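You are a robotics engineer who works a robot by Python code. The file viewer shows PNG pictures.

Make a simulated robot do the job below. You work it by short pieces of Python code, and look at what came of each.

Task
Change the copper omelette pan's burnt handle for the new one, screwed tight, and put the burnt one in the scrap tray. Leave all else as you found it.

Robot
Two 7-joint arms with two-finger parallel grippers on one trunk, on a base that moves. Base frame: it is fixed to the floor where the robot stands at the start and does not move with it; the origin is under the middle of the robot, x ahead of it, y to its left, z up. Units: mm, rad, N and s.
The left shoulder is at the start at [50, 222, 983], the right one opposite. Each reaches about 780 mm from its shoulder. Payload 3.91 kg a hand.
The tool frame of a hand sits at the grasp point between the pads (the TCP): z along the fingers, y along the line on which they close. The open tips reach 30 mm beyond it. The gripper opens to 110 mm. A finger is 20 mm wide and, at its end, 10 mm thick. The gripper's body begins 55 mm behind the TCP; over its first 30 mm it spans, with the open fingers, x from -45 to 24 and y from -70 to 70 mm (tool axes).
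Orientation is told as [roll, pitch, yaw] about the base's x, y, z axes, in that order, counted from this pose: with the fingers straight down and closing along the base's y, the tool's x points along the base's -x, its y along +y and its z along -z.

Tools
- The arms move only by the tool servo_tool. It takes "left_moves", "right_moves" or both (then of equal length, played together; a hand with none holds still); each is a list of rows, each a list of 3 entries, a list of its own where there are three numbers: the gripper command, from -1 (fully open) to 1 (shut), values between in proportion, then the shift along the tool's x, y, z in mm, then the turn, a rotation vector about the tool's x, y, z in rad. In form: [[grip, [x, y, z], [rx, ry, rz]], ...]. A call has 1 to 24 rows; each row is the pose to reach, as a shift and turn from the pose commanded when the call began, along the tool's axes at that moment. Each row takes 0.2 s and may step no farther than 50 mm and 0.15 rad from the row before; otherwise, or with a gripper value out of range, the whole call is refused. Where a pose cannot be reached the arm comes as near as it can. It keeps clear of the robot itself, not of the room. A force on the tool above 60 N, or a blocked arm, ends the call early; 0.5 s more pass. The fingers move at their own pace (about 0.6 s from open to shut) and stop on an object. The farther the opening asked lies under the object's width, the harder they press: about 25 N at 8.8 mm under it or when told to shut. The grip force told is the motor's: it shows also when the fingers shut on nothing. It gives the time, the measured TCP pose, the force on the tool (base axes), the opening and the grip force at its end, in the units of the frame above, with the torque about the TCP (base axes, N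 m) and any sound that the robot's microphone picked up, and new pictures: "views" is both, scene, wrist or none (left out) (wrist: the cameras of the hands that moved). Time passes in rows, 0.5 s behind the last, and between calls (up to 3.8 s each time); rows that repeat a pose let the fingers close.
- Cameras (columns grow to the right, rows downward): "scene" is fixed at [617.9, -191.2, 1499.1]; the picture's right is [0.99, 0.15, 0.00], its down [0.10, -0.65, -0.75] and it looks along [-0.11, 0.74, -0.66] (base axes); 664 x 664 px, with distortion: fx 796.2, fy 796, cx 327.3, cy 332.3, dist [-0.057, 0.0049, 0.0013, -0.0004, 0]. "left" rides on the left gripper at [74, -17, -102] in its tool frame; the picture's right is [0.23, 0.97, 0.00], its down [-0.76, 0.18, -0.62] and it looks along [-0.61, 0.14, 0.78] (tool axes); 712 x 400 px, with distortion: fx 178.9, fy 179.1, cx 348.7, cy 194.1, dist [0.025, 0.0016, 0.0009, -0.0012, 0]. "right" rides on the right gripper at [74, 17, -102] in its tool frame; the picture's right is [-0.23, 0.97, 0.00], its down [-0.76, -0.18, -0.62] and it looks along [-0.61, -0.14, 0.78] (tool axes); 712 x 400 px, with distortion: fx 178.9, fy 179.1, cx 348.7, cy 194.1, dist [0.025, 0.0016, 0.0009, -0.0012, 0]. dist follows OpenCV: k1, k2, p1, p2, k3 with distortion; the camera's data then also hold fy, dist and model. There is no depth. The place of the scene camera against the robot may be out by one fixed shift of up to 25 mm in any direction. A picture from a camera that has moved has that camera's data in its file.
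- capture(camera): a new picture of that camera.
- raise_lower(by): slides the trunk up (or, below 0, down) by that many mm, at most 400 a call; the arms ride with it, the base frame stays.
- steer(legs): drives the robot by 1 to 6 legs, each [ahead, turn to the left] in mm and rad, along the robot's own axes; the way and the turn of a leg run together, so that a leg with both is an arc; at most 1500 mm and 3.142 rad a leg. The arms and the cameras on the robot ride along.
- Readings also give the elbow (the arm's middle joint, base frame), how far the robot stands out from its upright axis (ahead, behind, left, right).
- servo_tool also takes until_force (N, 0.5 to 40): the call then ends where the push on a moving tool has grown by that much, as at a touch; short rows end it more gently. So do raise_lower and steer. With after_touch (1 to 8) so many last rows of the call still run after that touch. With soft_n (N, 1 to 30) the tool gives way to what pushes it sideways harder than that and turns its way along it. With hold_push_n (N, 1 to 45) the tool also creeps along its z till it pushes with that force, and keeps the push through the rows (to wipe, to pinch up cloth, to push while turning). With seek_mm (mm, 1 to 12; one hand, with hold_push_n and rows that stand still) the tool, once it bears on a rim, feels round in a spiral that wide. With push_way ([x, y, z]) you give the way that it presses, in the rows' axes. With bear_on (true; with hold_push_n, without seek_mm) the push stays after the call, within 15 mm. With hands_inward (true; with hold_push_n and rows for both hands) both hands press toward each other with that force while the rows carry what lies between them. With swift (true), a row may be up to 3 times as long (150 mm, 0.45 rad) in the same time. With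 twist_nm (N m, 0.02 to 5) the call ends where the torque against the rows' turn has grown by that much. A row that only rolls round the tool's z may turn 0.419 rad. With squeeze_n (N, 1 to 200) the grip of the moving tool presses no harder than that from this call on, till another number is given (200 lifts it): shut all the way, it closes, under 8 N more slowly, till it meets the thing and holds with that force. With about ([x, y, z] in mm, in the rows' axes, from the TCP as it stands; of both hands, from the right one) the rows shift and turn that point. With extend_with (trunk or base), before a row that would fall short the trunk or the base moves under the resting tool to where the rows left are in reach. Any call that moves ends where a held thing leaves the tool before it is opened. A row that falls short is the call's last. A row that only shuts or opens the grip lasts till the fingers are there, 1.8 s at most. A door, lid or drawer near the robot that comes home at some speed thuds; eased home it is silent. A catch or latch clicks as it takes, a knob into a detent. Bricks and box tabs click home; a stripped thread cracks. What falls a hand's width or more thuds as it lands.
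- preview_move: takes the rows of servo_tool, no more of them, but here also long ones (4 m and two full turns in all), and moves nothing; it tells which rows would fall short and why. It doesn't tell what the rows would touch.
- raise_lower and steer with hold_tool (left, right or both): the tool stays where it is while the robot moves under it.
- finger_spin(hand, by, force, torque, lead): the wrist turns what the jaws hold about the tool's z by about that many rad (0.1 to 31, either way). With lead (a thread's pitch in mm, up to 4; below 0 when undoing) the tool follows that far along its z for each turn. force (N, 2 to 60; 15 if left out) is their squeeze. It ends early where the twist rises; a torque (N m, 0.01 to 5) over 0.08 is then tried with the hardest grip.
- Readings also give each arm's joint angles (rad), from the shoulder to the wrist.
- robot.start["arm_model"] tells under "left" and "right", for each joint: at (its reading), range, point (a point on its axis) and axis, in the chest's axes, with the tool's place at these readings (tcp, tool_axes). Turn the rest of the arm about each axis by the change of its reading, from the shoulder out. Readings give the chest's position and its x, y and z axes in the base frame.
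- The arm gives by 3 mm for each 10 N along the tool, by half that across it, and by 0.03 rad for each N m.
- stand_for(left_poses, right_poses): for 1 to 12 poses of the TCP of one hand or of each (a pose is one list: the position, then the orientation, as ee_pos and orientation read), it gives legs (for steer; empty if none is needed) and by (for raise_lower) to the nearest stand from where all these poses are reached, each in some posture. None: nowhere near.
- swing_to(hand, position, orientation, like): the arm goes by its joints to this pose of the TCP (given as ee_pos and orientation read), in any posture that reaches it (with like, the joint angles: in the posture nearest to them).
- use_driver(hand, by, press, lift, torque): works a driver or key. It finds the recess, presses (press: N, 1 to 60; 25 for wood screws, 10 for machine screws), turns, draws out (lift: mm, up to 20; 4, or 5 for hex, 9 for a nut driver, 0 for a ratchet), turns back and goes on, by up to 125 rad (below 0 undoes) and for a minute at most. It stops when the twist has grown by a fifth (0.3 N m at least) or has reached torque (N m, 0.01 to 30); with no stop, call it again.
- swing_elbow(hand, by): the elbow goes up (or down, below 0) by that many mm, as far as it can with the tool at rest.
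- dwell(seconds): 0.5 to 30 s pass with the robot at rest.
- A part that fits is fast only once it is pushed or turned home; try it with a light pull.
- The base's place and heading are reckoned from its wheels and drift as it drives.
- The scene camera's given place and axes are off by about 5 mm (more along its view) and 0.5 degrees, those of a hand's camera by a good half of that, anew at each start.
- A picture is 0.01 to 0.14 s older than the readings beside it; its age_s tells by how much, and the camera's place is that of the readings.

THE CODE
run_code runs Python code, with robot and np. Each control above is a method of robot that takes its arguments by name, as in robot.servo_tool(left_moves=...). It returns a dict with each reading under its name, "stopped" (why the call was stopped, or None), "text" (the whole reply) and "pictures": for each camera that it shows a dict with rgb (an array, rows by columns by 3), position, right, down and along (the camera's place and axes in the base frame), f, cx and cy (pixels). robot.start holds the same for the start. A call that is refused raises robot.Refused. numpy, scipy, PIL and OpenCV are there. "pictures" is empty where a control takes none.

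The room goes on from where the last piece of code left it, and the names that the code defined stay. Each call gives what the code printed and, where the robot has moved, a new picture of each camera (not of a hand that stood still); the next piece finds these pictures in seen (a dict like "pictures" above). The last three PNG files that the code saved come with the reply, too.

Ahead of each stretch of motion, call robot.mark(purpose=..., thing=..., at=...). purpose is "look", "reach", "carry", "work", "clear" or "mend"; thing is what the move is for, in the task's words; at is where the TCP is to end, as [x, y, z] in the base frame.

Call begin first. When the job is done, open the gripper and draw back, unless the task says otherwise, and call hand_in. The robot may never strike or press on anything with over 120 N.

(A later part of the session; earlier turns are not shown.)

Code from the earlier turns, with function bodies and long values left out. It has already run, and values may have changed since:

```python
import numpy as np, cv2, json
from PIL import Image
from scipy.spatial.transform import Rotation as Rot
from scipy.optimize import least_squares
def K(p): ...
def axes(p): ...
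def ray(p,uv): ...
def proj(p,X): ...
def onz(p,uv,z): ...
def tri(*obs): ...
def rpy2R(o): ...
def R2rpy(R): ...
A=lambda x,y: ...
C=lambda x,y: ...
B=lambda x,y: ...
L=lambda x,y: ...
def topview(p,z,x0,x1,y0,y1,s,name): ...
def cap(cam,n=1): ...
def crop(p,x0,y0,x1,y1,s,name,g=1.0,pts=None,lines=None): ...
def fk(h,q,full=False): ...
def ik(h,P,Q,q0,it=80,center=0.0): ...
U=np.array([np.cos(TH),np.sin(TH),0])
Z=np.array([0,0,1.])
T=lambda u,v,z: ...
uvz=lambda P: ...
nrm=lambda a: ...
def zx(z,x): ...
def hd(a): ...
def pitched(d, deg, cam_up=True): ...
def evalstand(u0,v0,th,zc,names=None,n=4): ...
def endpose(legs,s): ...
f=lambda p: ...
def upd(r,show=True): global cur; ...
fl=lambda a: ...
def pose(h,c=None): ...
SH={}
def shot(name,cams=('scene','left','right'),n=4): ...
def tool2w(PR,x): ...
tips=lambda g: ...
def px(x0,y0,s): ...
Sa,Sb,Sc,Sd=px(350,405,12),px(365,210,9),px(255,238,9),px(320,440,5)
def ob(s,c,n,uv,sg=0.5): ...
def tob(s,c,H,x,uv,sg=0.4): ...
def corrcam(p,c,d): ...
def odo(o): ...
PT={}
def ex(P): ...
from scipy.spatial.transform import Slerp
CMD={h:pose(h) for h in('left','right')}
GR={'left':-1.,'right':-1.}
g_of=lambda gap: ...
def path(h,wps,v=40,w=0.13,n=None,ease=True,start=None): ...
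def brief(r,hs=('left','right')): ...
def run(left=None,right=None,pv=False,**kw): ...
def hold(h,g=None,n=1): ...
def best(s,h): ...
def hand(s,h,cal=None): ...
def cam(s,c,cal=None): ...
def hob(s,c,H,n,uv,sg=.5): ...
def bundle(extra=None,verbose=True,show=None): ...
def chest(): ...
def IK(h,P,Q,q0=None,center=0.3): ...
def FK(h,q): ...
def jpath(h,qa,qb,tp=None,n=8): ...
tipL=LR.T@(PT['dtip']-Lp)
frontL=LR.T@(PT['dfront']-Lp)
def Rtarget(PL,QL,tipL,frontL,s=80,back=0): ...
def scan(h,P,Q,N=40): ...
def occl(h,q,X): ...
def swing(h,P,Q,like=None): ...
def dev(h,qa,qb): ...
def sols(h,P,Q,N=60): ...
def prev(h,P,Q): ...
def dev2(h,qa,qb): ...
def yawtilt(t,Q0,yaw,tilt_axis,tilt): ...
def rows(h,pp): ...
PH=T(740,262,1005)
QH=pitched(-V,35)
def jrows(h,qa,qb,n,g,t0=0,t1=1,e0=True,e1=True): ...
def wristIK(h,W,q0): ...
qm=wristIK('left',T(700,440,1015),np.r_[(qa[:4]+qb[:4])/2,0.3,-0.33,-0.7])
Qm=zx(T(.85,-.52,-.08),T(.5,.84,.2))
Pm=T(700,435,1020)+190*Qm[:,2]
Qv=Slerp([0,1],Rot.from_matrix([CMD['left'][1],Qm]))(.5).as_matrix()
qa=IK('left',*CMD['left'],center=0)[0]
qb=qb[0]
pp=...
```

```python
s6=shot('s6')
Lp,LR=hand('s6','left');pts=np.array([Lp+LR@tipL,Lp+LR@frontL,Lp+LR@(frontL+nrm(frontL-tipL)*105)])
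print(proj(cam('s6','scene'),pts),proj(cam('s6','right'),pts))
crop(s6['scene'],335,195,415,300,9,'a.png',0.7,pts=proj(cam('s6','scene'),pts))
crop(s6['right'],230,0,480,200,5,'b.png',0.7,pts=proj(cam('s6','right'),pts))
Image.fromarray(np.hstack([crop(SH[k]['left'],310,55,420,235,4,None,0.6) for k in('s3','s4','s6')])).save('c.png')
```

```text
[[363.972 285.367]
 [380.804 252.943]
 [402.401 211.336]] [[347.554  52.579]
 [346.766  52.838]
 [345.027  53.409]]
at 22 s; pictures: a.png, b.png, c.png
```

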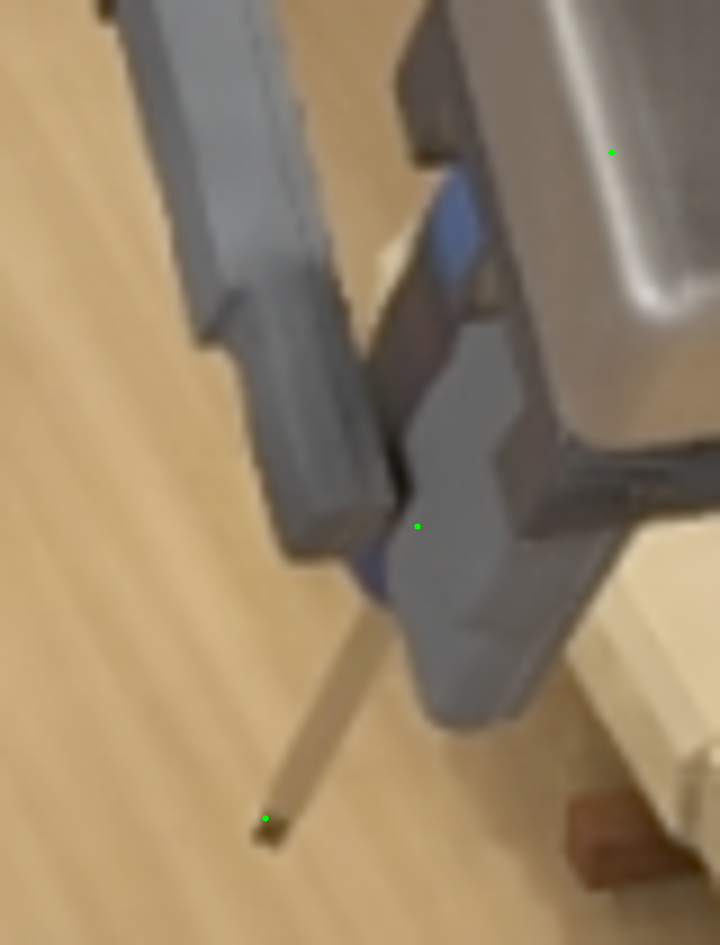

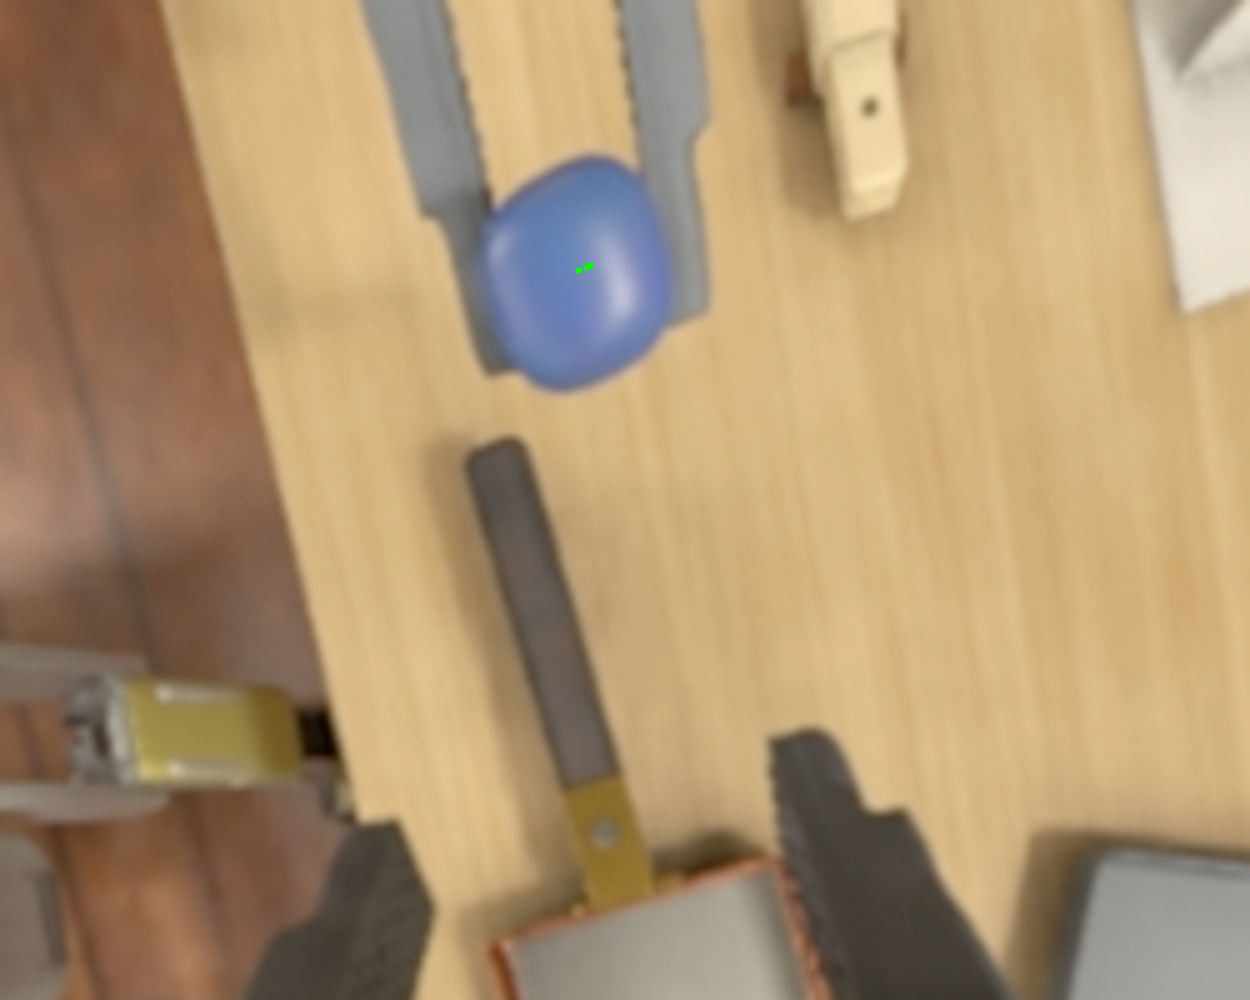

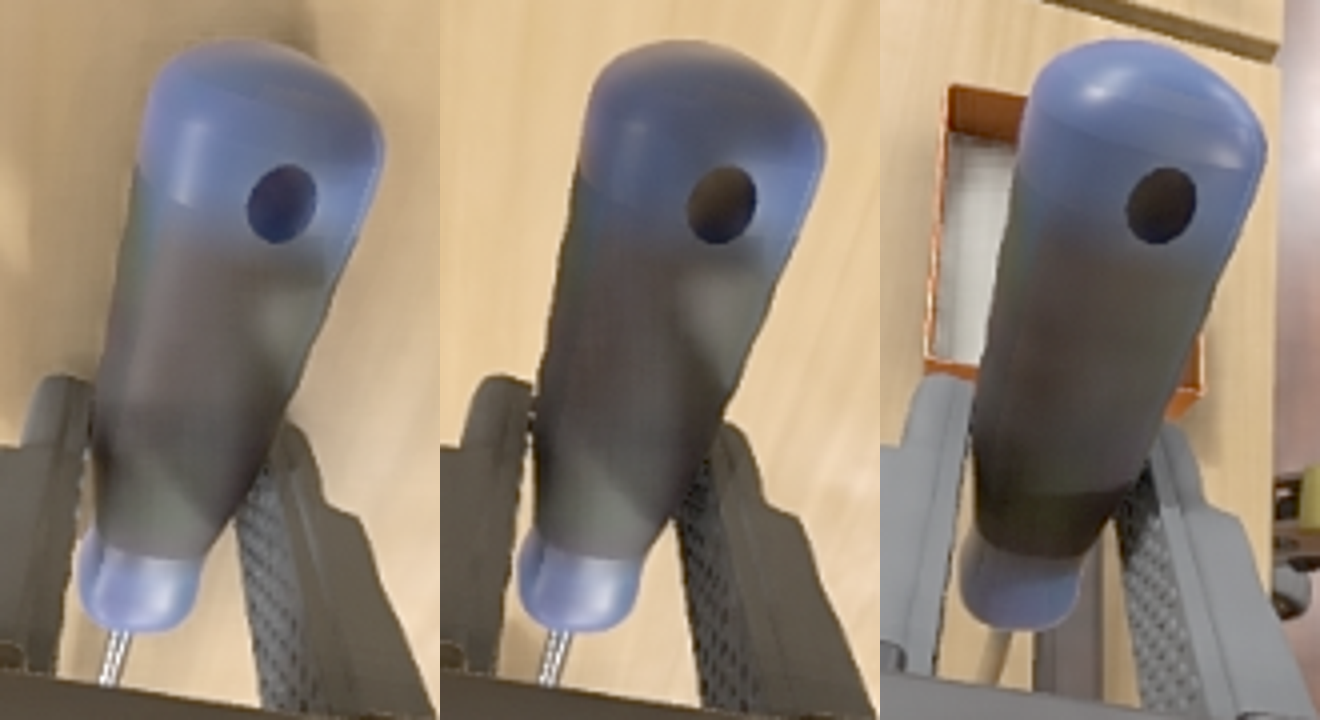

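```python
P1,Q1=Rtarget(Lp,LR,tipL,frontL,s=79.5);P0_,_=Rtarget(Lp,LR,tipL,frontL,s=79.5,back=68)
print(uvz(P1),uvz(P0_),uvz(Q1[:,2]))
robot.mark(purpose='reach',thing='screwdriver',at=fl(P1))
pp=path('right',[(P0_,Q1,g_of(58),32),(P1,Q1,g_of(52),20)])
run(right=pp,pv=True)
run(right=pp)
s7=shot('s7')
crop(s7['left'],270,0,470,240,4,'a.png',0.7)
crop(s7['right'],260,40,460,240,5,'b.png',0.7)
```

```text
[ 741.051  224.494 1032.153] [ 741.166  189.235 1090.298] [-0.002  0.519 -0.855]
8 every row is in reach
t 24.0 stopped None
right uvz [ 740.035  224.959 1031.2  ] err [-1.118  0.    -0.953] [ 0.001  0.002 -0.003] F(uvz) [0.481 0.33  0.4  ] Tq [ 0.031 -0.003  0.   ] gap 52.9 0.1 
   q [1.813, 0.225, -1.388, 1.635, -1.203, 1.25, -0.201] elbow [ 665. -145. 1127.]
  >> right joints allow a turn about the tool's z of: [4.363, -2.793]
at 24 s; pictures: scene, right, a.png, b.png
```

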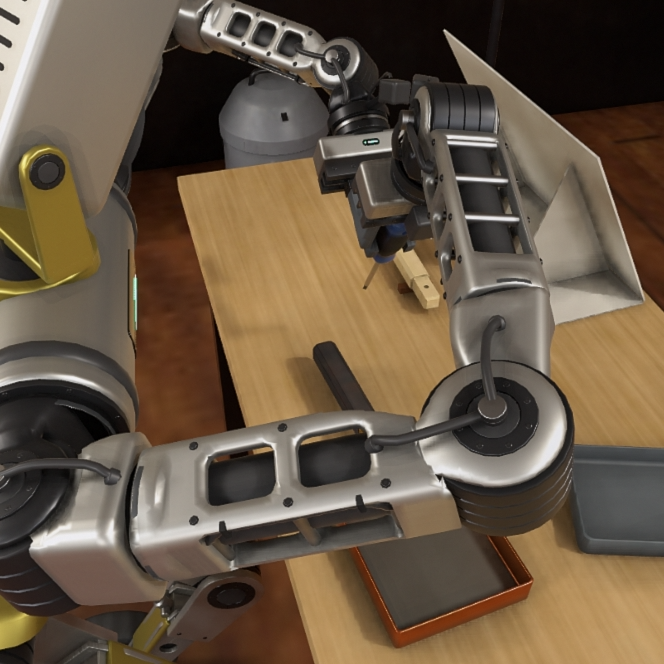

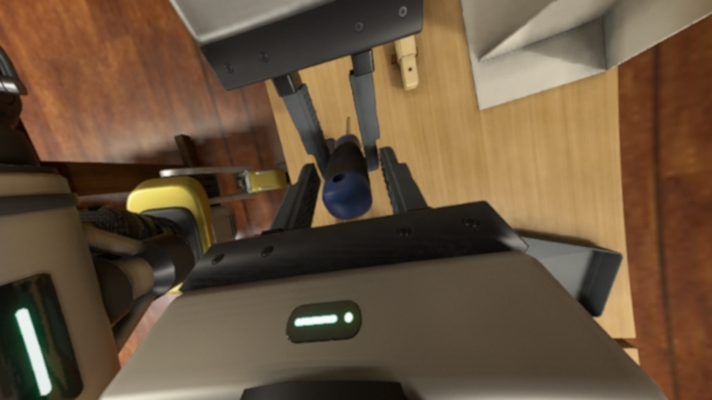

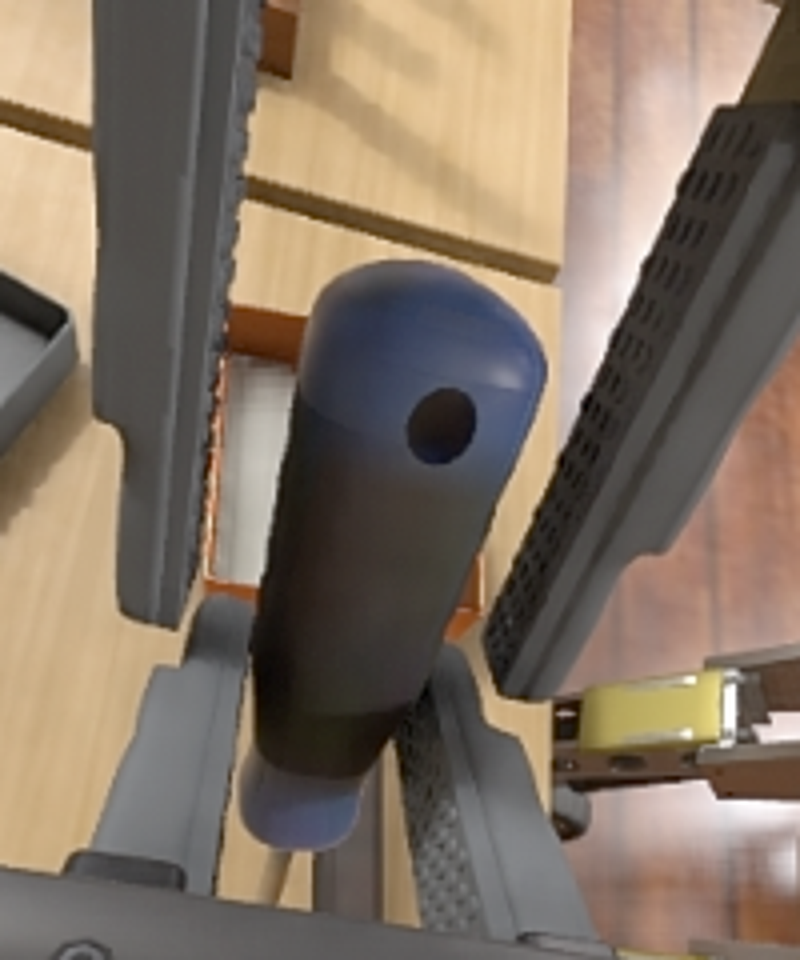

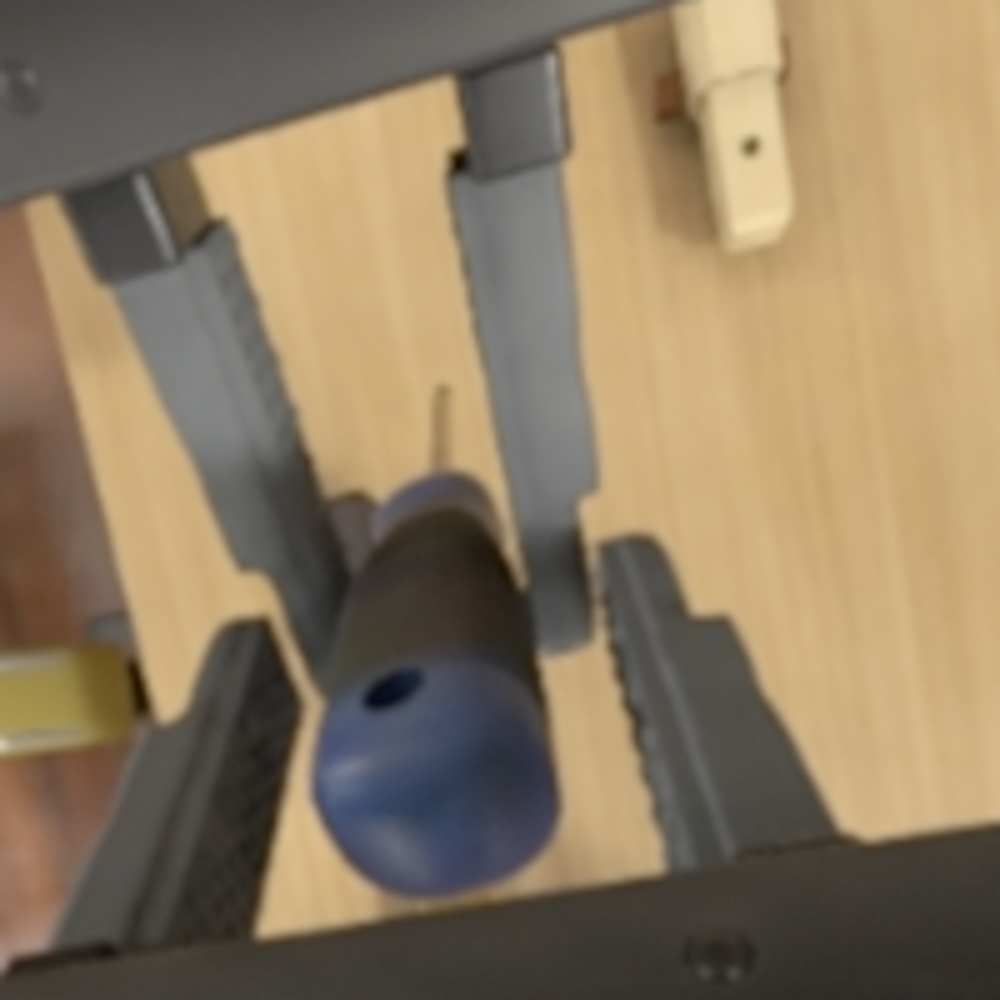

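```python
Rp,RR=hand('s7','right');Lp,LR=hand('s7','left')
ax=tool2w((Rp,RR),[[0,0,183],[0,0,80],[0,0,-12],[0,0,-26]])
print(proj(cam('s7','right'),ax),proj(cam('s7','scene'),ax))
print('tip,front in R',RR.T@(Lp+LR@tipL-Rp),RR.T@(Lp+LR@frontL-Rp))
a=crop(s7['right'],300,105,400,225,7,None,0.7,pts=proj(cam('s7','right'),ax))
b=crop(s7['scene'],340,200,440,320,7,None,0.7,pts=proj(cam('s7','scene'),ax))
Image.fromarray(np.hstack([a,b])).save('a.png')
crop(s7['left'],270,0,470,240,4,'b.png',0.7,pts=np.vstack([proj(cam('s7','left'),ax),proj(cam('s7','left'),tool2w((Rp,RR),tips(52.9)))]))
```

```text
[[348.139 114.307]
 [347.858 141.515]
 [347.244 197.405]
 [347.069 212.621]] [[362.891 286.081]
 [379.79  253.587]
 [398.306 217.978]
 [401.476 211.882]]
tip,front in R [ -0.088   0.585 180.267] [ 0.028  0.867 78.443]
at 24 s; pictures: a.png, b.png
```

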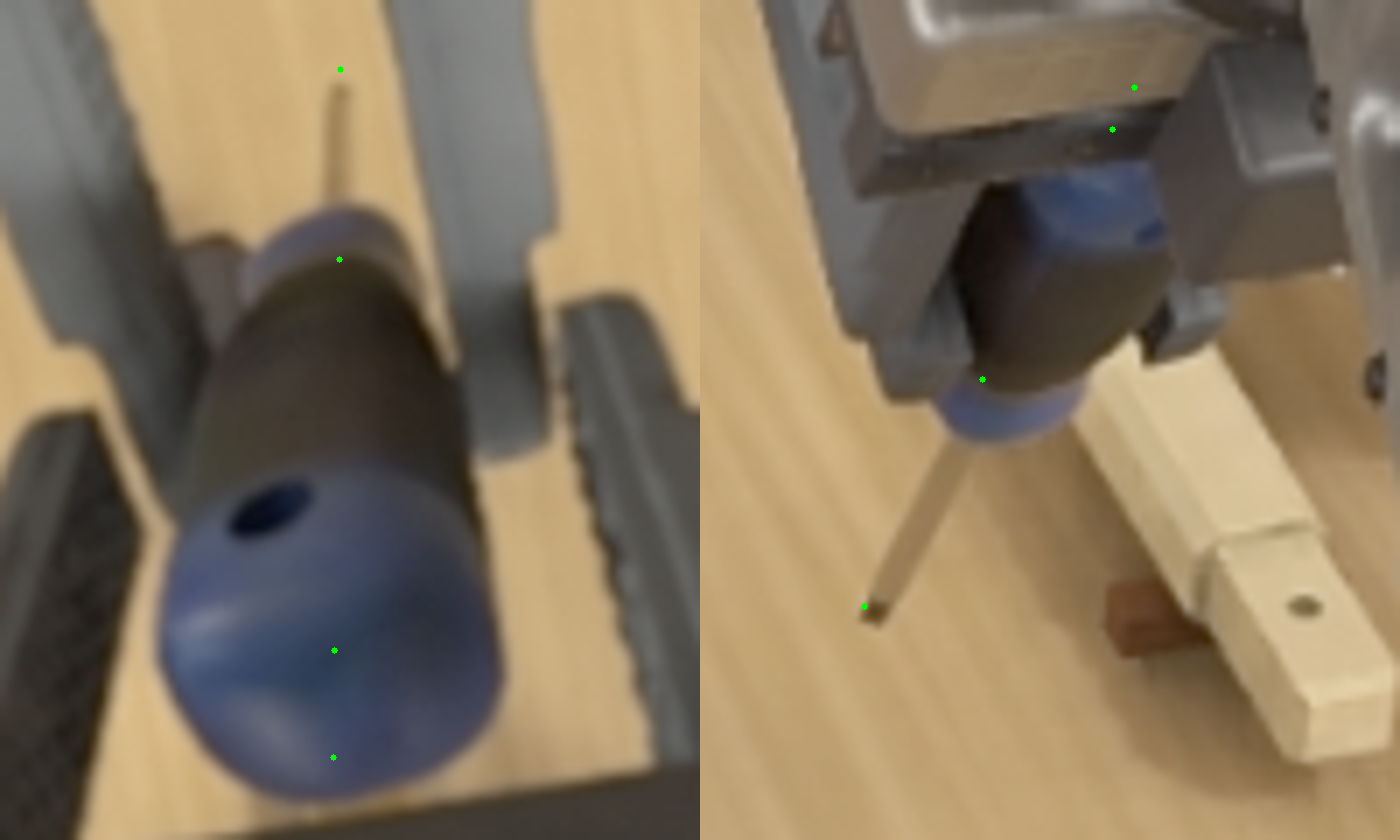

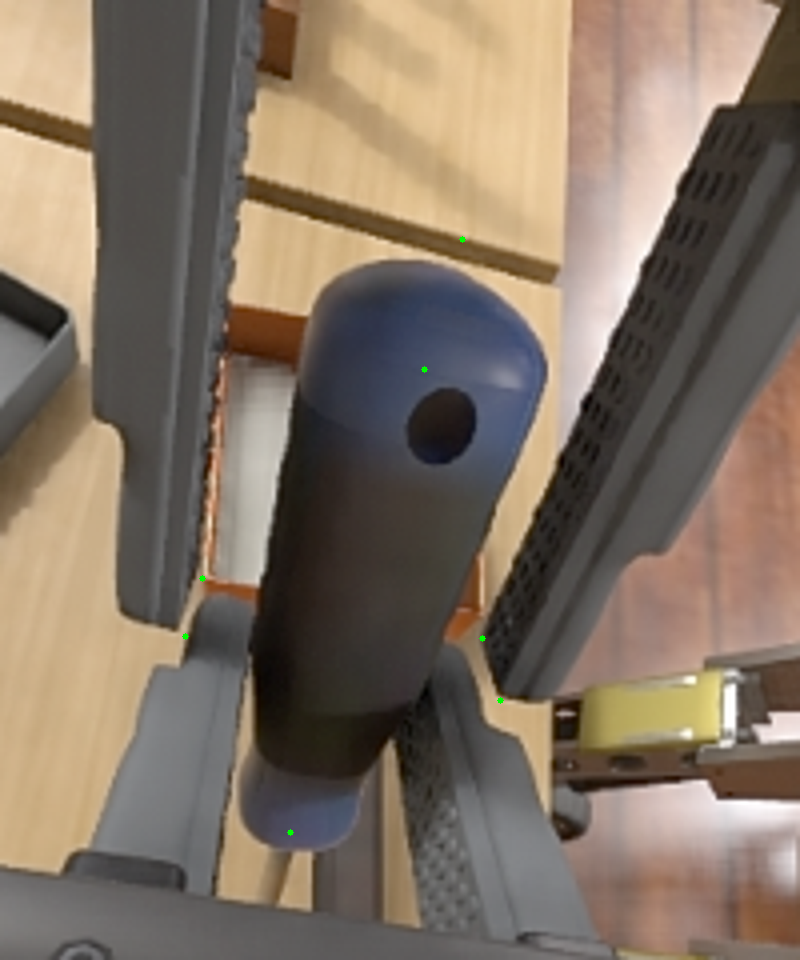

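```python
P1,Q1=CMD['right'];P1=P1-Q1[:,0]*1.2
HAND_R=(P1.copy(),Q1.copy());HAND_L=(CMD['left'][0].copy(),CMD['left'][1].copy())
run(right=[(P1,Q1,g_of(40)),(P1,Q1,1.),(P1,Q1,1.)])
s8=shot('s8',('left','right'))
```

```text
t 24.9 stopped None
right uvz [ 740.362  223.27  1031.4  ] err [-0.541 -0.465 -0.131] [ 0.005  0.004 -0.003] F(uvz) [-1.86   0.741  1.4  ] Tq [0.056 0.051 0.   ] gap 32.9 24.6 
   q [1.81, 0.229, -1.388, 1.637, -1.201, 1.25, -0.204] elbow [ 668. -144. 1126.]
  >> right joints allow a turn about the tool's z of: [4.363, -2.793]
at 25 s; pictures: scene, right
```

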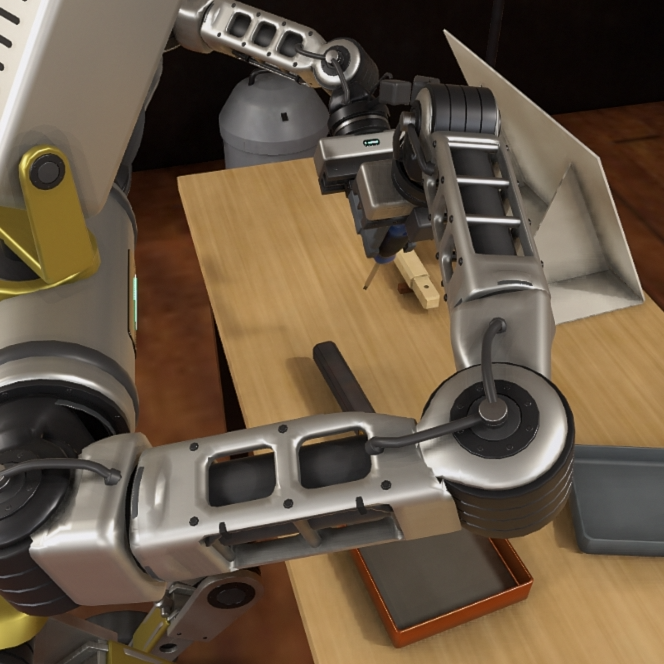

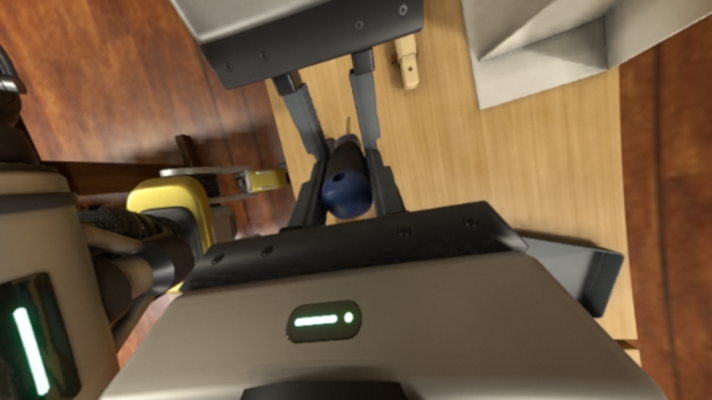

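```python
pa=nrm(((PT['rNL']-PT['rFL'])+(PT['rNR']-PT['rFR']))*[1,1,0]);print(uvz(pa))
SB=(PT['sBL']+PT['sBR'])/2
PB=(SB+pa*114)*[1,1,0]+Z*805;QB=pitched(-pa,35)
PD=PT['screw']+Z*(182+24);QD=pitched(pa,90)
PL,QL=CMD['left']
pl=[(PL,QL,g_of(58))]+path('left',[(PL-QL[:,2]*35,QL,g_of(62),14),(PB+Z*45+pa*12,QB,g_of(62),28)])
GR['left']=1.
pr=hold('right',n=3)+path('right',[(PD,QD)],v=16,w=.08)
N=max(len(pl),len(pr));print(len(pl),len(pr))
for i in range(N):
    a=pl[min(i,len(pl)-1)];b=pr[min(i,len(pr)-1)]
    fp=tool2w(a[:2],[[x,0,z] for x in(-10,10) for z in(30,0,-30)]+[[74,-17,-85],[95,-17,-90],[24,0,-55]])
    loc=(fp-b[0])@b[1];zc=np.clip(loc[:,2],-55,183);d=np.linalg.norm(loc-np.c_[0*zc,0*zc,zc],axis=1)
    print(i,np.round(uvz(a[0])),np.round(uvz(b[0]+b[1][:,2]*182)),np.round(d.min()))
run(left=pl,right=pr,pv=True)
```

```text
[-0.101  0.995  0.   ]
12 12
0 [ 740.  262. 1005.] [741. 318. 876.] 10.0
1 [ 741.  270. 1013.] [741. 318. 876.] 0.0
2 [ 742.  282. 1022.] [741. 318. 876.] 15.0
3 [ 741.  290. 1025.] [738. 306. 872.] 30.0
4 [ 736.  292. 1023.] [732. 284. 864.] 44.0
5 [ 731.  294. 1014.] [727. 261. 858.] 56.0
6 [725. 296. 998.] [722. 238. 852.] 67.0
7 [719. 296. 975.] [717. 215. 847.] 77.0
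8 [711. 295. 946.] [712. 192. 842.] 87.0
9 [702. 292. 910.] [707. 168. 839.] 99.0
10 [691. 287. 868.] [703. 145. 837.] 113.0
11 [686. 284. 850.] [701. 135. 836.] 119.0
12 every row is in reach
at 25 s; pictures: scene
```

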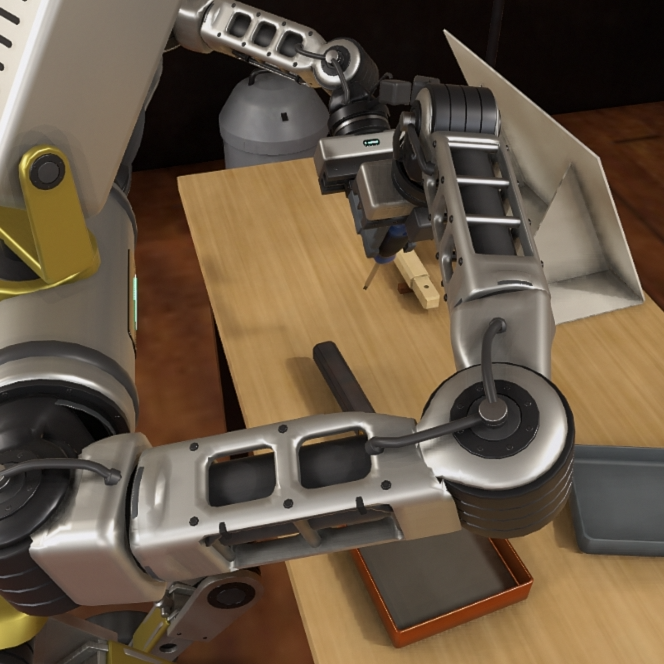

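```python
GR['left']=g_of(58)
pl=[(PL,QL,g_of(58))]+path('left',[(PL-QL[:,2]*35,QL,g_of(62),14),(PB+Z*45+pa*12,QB,g_of(62),28)])
print([round(p[2],2) for p in pl],[p[2] for p in pr])
robot.mark(purpose='carry',thing='screwdriver',at=fl(PD))
run(left=pl,right=pr)
s9=shot('s9')
crop(s9['left'],260,10,460,240,4,'a.png',0.7)
crop(s9['right'],290,60,410,230,6,'b.png',0.7)
```

```text
[-0.05, -0.07, -0.1, -0.12, -0.13, -0.13, -0.13, -0.13, -0.13, -0.13, -0.13, -0.13] [1.0, 1.0, 1.0, 1.0, 1.0, 1.0, 1.0, 1.0, 1.0, 1.0, 1.0, 1.0]
t 27.9 stopped None
left uvz [686.529 283.962 850.6  ] err [0.186 0.01  0.6  ] [-0.003 -0.003 -0.003] F(uvz) [-0.166 -0.364 -0.3  ] Tq [-0.012 -0.027 -0.05 ] gap 61.9 0.0 
   q [-0.965, 1.777, 0.497, 2.316, -0.787, 0.417, -1.255] elbow [ 521.  654. 1081.]
right uvz [ 700.733  134.951 1015.7  ] err [-0.152 -0.554 -2.218] [-0.003 -0.003  0.002] F(uvz) [-0.148  0.398  0.4  ] Tq [-0.005  0.013  0.03 ] gap 32.9 25.7 
   q [1.979, 0.237, -1.501, 1.752, -1.152, 1.658, -0.218] elbow [ 649. -150. 1173.]
  >> left joints allow a turn about the tool's z of: [1.92, -5.934]
  >> right joints allow a turn about the tool's z of: [4.189, -2.793]
at 28 s; pictures: scene, right, left, a.png, b.png
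```

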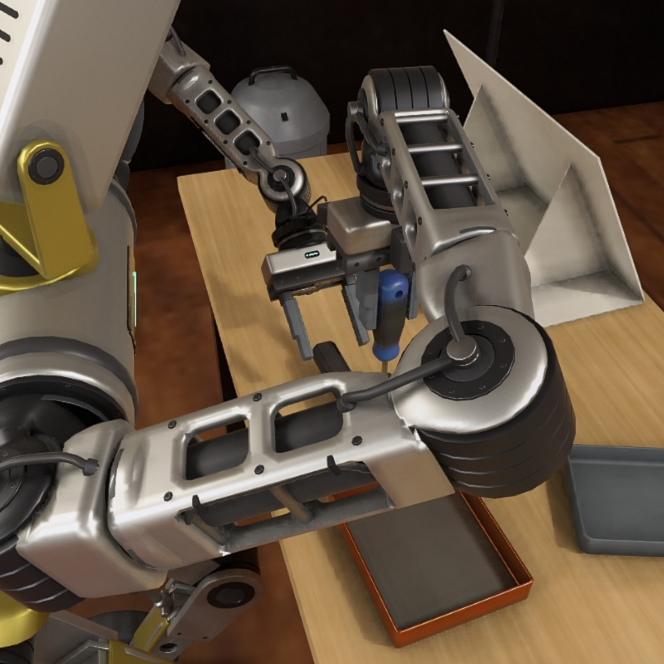

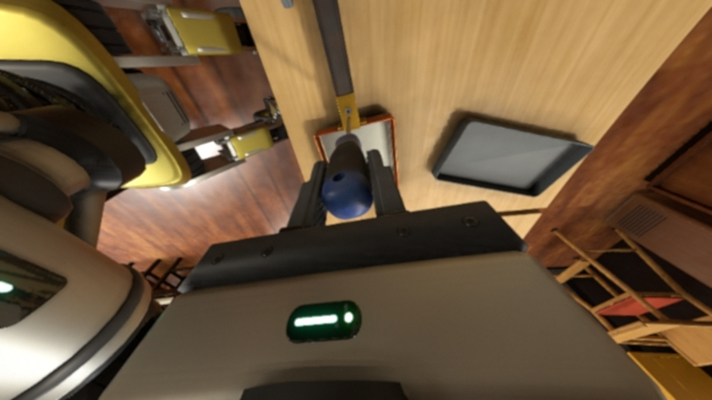

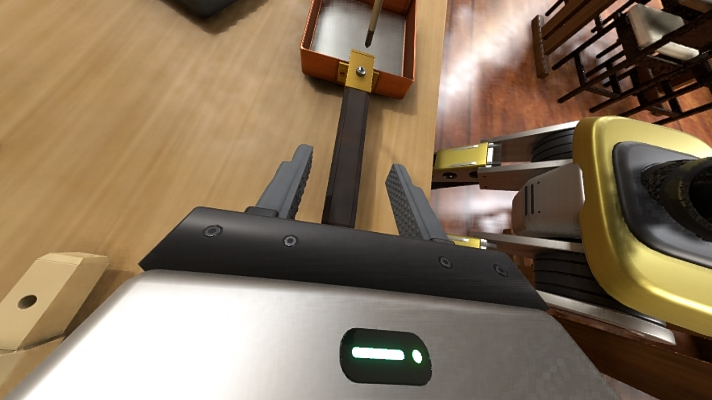

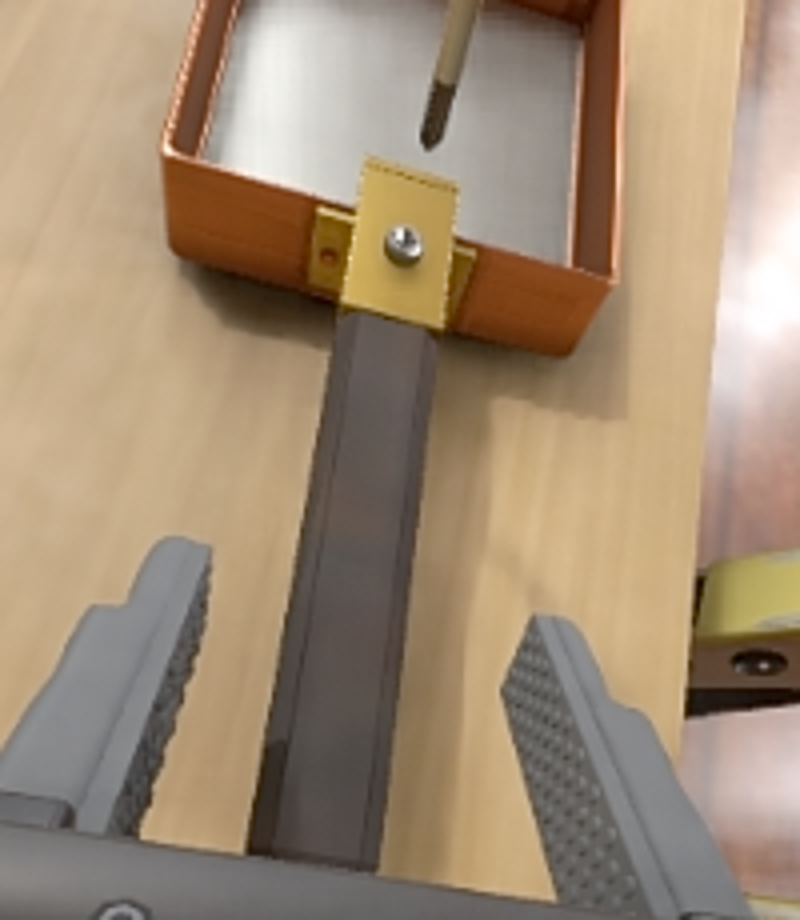

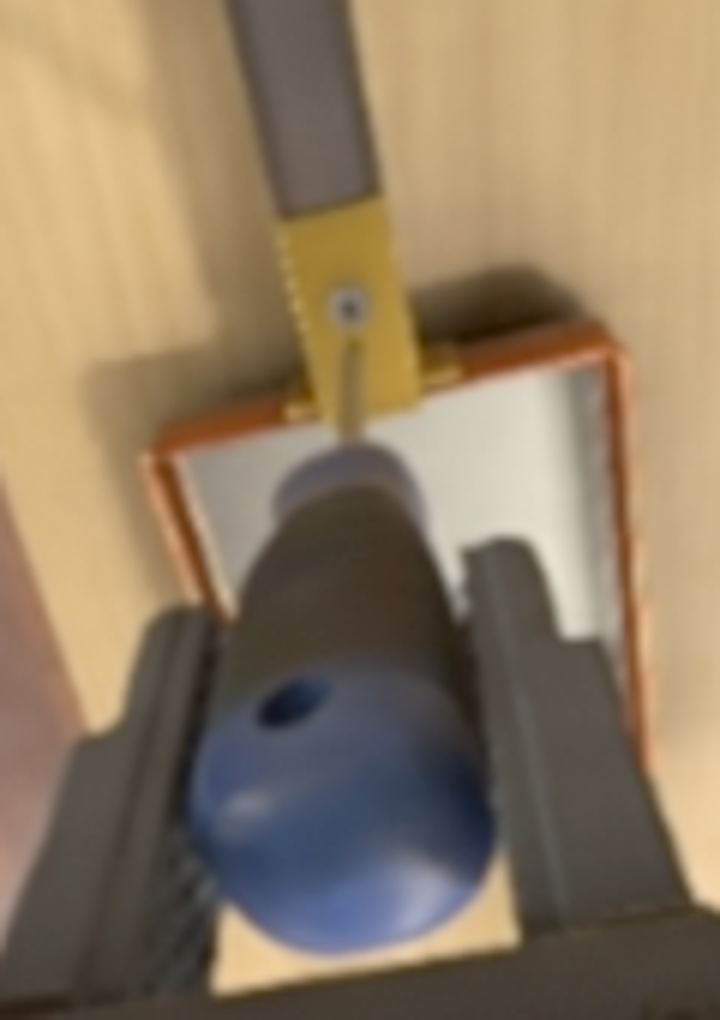

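```python
crop(s9['left'],295,20,425,110,10,'a.png',0.8)
crop(s9['right'],310,85,400,140,14,'b.png',0.8)
crop(s9['left'],0,240,130,370,8,'c.png',0.8)
```

```text
at 28 s; pictures: a.png, b.png, c.png
```

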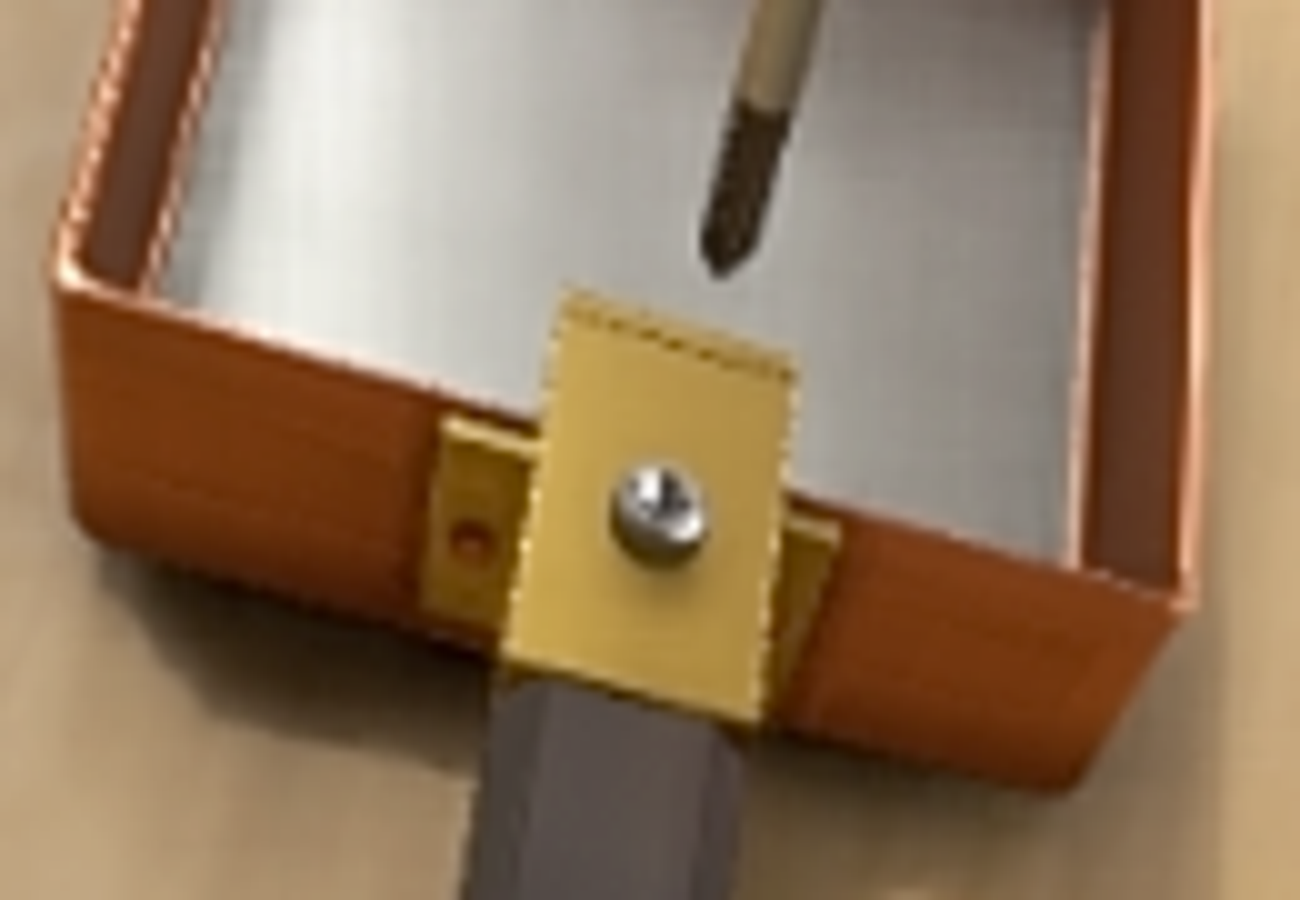

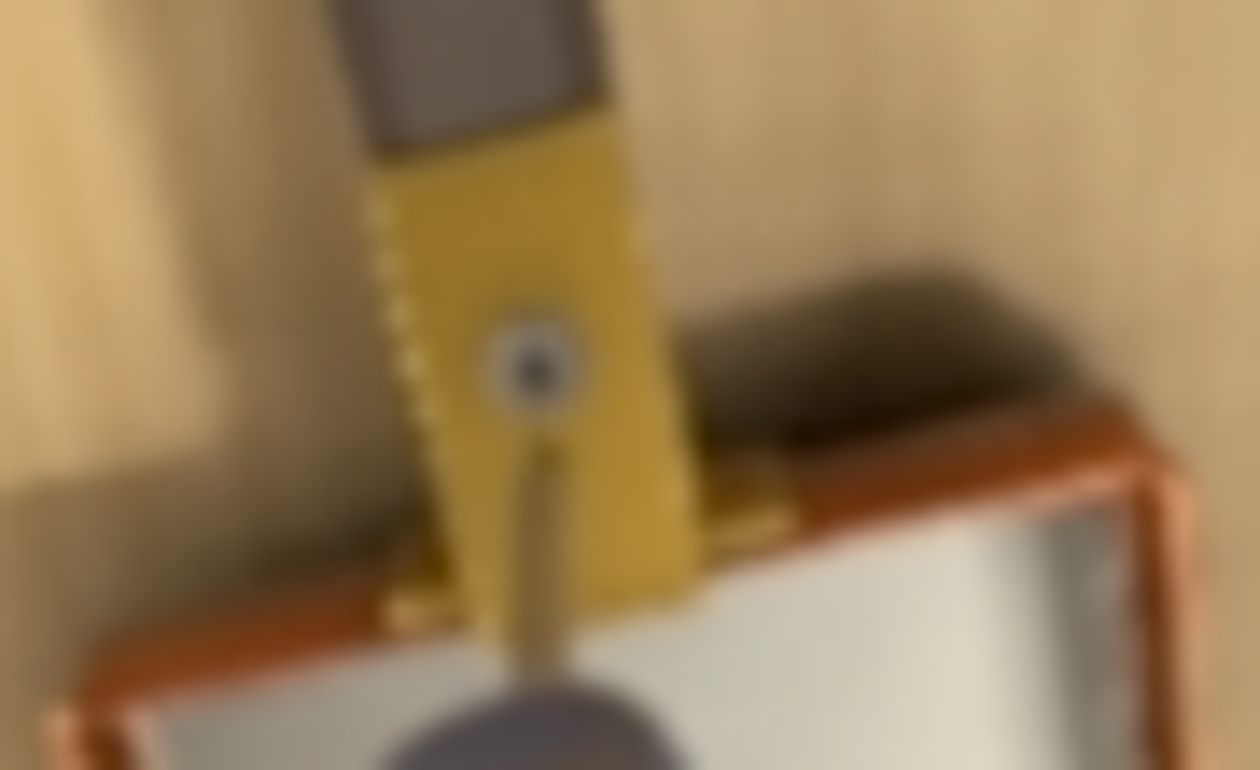

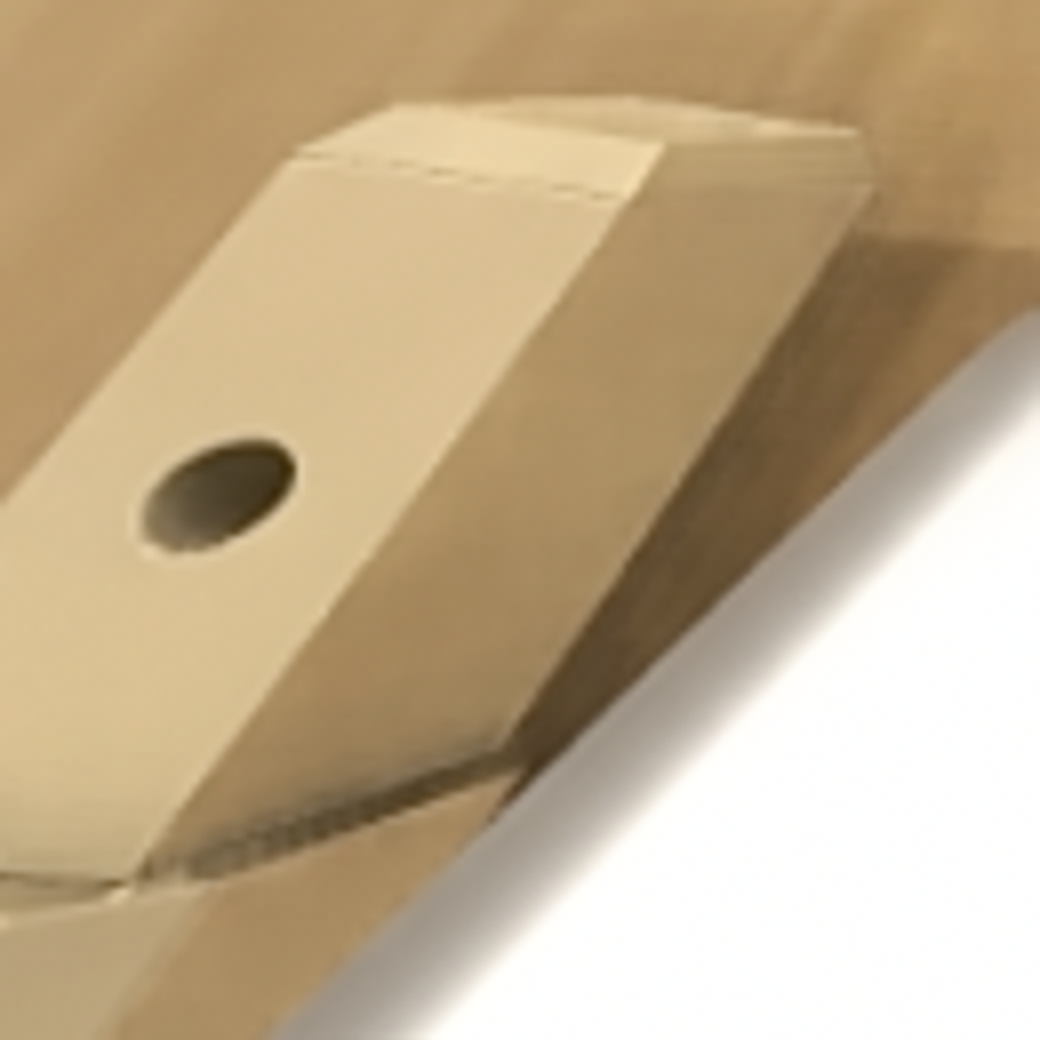

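```python
a=px(295,20,10);b=px(310,85,14);c=px(0,240,8)
for n,uv in dict(screw=a(664,497),sFR=a(566,287),sFL=a(798,353),sBR=a(503,662),sBL=a(761,724),rNR=a(55,287),rNL=a(1192,608),nhole=c(219,495)).items(): ob('s9','left',n,uv,.4)
for n,uv in dict(screw=b(536,369),sBL=b(367,170),sBR=b(611,105),sFR=b(706,600),rNL=b(48,715),rNR=b(1185,472)).items(): ob('s9','right',n,uv,.5)
ob('s7','right','nhole',px(260,40,5)(751,146),.4);ob('s6','right','nhole',px(230,0,5)(870,106),.4);ob('s6','right','screw',px(230,0,5)(603,832),.5)
PT['tip']=np.array([0,0,182.]);PT['tipL']=tipL.copy()
hob('s9','left','R','tip',a(719,280),.3);hob('s9','right','R','tip',b(548,432),.8)
d=px(260,10,4)
bundle(ex,show=['screw','sBL','sBR','sFL','sFR','tip','nhole','rNL','rNR'])
cL=cam('s9','left');Rp,RR=hand('s9','right');print('tip now',uvz(Rp+RR@PT['tip']))
for nm,uv in dict(topR0=a(540,680),topL0=a(715,722),topR1=d(283,858),topL1=d(368,868)).items(): print(nm,uvz(onz(cL,uv,807.3)))
for nm,uv in dict(hR=c(139,525),hL=c(298,470),h1=c(255,438),h2=c(183,552),tR=c(297,155),tL=c(628,198),shL=c(135,875)).items(): print(nm,uvz(onz(cL,uv,PT['nhole'][2])))
crop(s9['scene'],340,250,430,385,8,'a.png',0.7,pts=proj(cam('s9','scene'),tool2w((Rp,RR),[[0,0,-12],[0,0,30],[0,0,80],[0,0,110]])))
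```

```text
{'scene': array([-3.789, 23.43 , -3.994, -0.017, -0.001,  0.003]), 'left': array([-1.86 , -0.058,  7.91 ,  0.   , -0.002,  0.004]), 'right': array([ 0.957,  1.682,  1.492, -0.   ,  0.   , -0.001]), 'fz': array([-0.654, -0.782])}
rms 0.6560153341342445
  big ('s1', 'right', 'rFR') [0.025 1.518]
nhole [858.572 392.957 793.116] +- [0.5 0.6 0.9]
rNL [631.933  95.408 792.396] +- [0.6 0.7 0.9]
rNR [777.58  109.217 792.023] +- [0.6 0.6 0.9]
sBL [685.158 156.685 809.642] +- [0.5 0.5 0.8]
sBR [713.02  159.975 809.442] +- [0.5 0.5 0.8]
sFL [690.759 103.271 809.635] +- [0.5 0.6 0.8]
sFR [718.698 106.49  809.464] +- [0.6 0.6 0.8]
screw [701.198 135.136 813.259] +- [0.5 0.5 0.8]
tip ('tool', array([ -1.383,   0.034, 181.104])) +- [1.4 0.5 1.3]
tip now [701.685 134.172 834.715]
topR0 [709.211 158.538 807.3  ]
topL0 [689.693 156.022 807.3  ]
topR1 [691.469 305.677 807.3  ]
topL1 [673.165 303.271 807.3  ]
hR [861.553 395.239 793.116]
hL [855.381 390.848 793.116]
h1 [859.092 389.157 793.116]
h2 [858.099 396.589 793.116]
tR [869.316 370.293 793.116]
tL [848.111 369.868 793.116]
shL [847.457 415.135 793.116]
at 28 s; pictures: a.png
```

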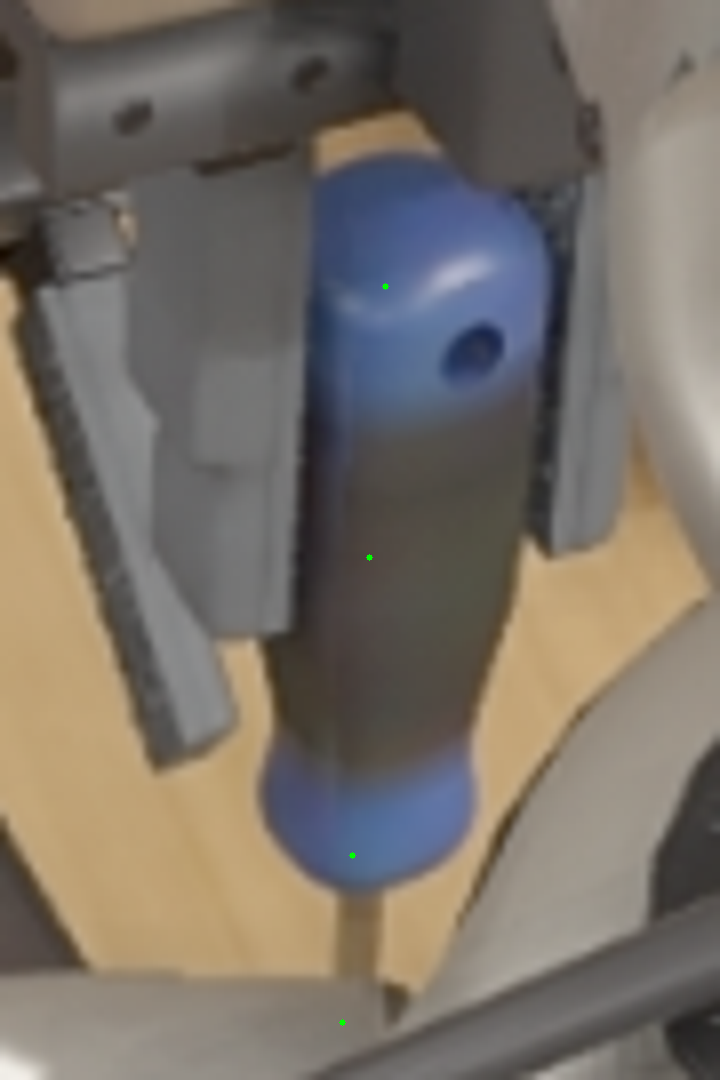

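```python
def onplane(p,uv,X0,n):
    o,d=ray(p,uv);return o+d*((X0-o)@n)/(d@n)
pn=np.cross(pa,Z)
print('socket bottom',uvz(onplane(cam('s0','right'),C(835,236),PT['sBL'],pn)),uvz(onplane(cam('s0','scene'),Sa(105,408),PT['sBL'],pn)))
c2=cam('s2','left');a=px(440,60,5);nn=U;X0=T(844.5,500,790)
print('new side',[uvz(onplane(c2,a(*q),X0,nn)) for q in[(707,103),(833,118),(146,775),(187,822)]])
c9=cam('s9','left');c=px(0,240,8)
print('tenon side',[uvz(onplane(c9,c(*q),T(847.8,400,790),U)) for q in[(628,198),(876,184),(500,748),(135,875)]])
print('tenon tip',[uvz(onz(c9,c(*q),791)) for q in[(395,104),(664,143)]])
print('pan foot',uvz(onplane(c9,px(295,20,10)(1068,797),PT['rNL'],pa)),uvz(onplane(c9,px(295,20,10)(85,538),PT['rNR'],pa)))
e=px(340,250,8)
tob('s9','scene','R',[-10,-16.5,30],e(292,632),.5);tob('s9','scene','R',[-10,16.5,30],e(553,557),.5)
bundle(ex,show=['screw','sBL','sBR','sFL','sFR','tip','nhole'])
```

```text
socket bottom [685.258 155.706 786.128] [685.095 157.31  788.831]
new side [array([844.5  , 561.364, 773.304]), array([844.5  , 561.108, 790.12 ]), array([844.5  , 416.577, 775.851]), array([844.5  , 417.829, 792.824])]
tenon side [array([847.8  , 369.775, 793.467]), array([847.8  , 370.495, 774.53 ]), array([847.8  , 415.567, 774.05 ]), array([847.8  , 415.343, 792.727])]
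tenon tip [array([868.233, 366.24 , 791.   ]), array([850.226, 366.022, 791.   ])]
pan foot [633.045  95.521 760.208] [776.723 109.13  759.065]
{'scene': array([-7.523, 22.123, -5.127, -0.015, -0.005,  0.002]), 'left': array([-1.818, -0.233,  7.858, -0.001, -0.003,  0.005]), 'right': array([ 1.019,  1.751,  1.328,  0.   , -0.   , -0.001]), 'fz': array([-0.62, -0.82])}
rms 0.7071666508001095
  big ('s1', 'right', 'rFR') [0.085 1.399]
  big ('s1', 'scene', 'L', array([  0., -63.,  29.])) [-0.287 -1.508]
  big ('s9', 'scene', 'R', array([-10. ,  16.5,  30. ])) [-1.774  0.587]
nhole [858.416 392.904 793.44 ] +- [0.5 0.6 0.9]
sBL [684.931 156.72  809.443] +- [0.5 0.5 0.8]
sBR [712.797 160.018 809.294] +- [0.5 0.5 0.8]
sFL [690.459 103.319 809.42 ] +- [0.6 0.6 0.8]
sFR [718.448 106.518 809.307] +- [0.6 0.6 0.8]
screw [700.954 135.176 813.088] +- [0.5 0.5 0.8]
tip ('tool', array([ -1.359,  -0.49 , 181.506])) +- [1.4 0.5 1.3]
at 28 s; pictures: none, as the robot has not moved
```

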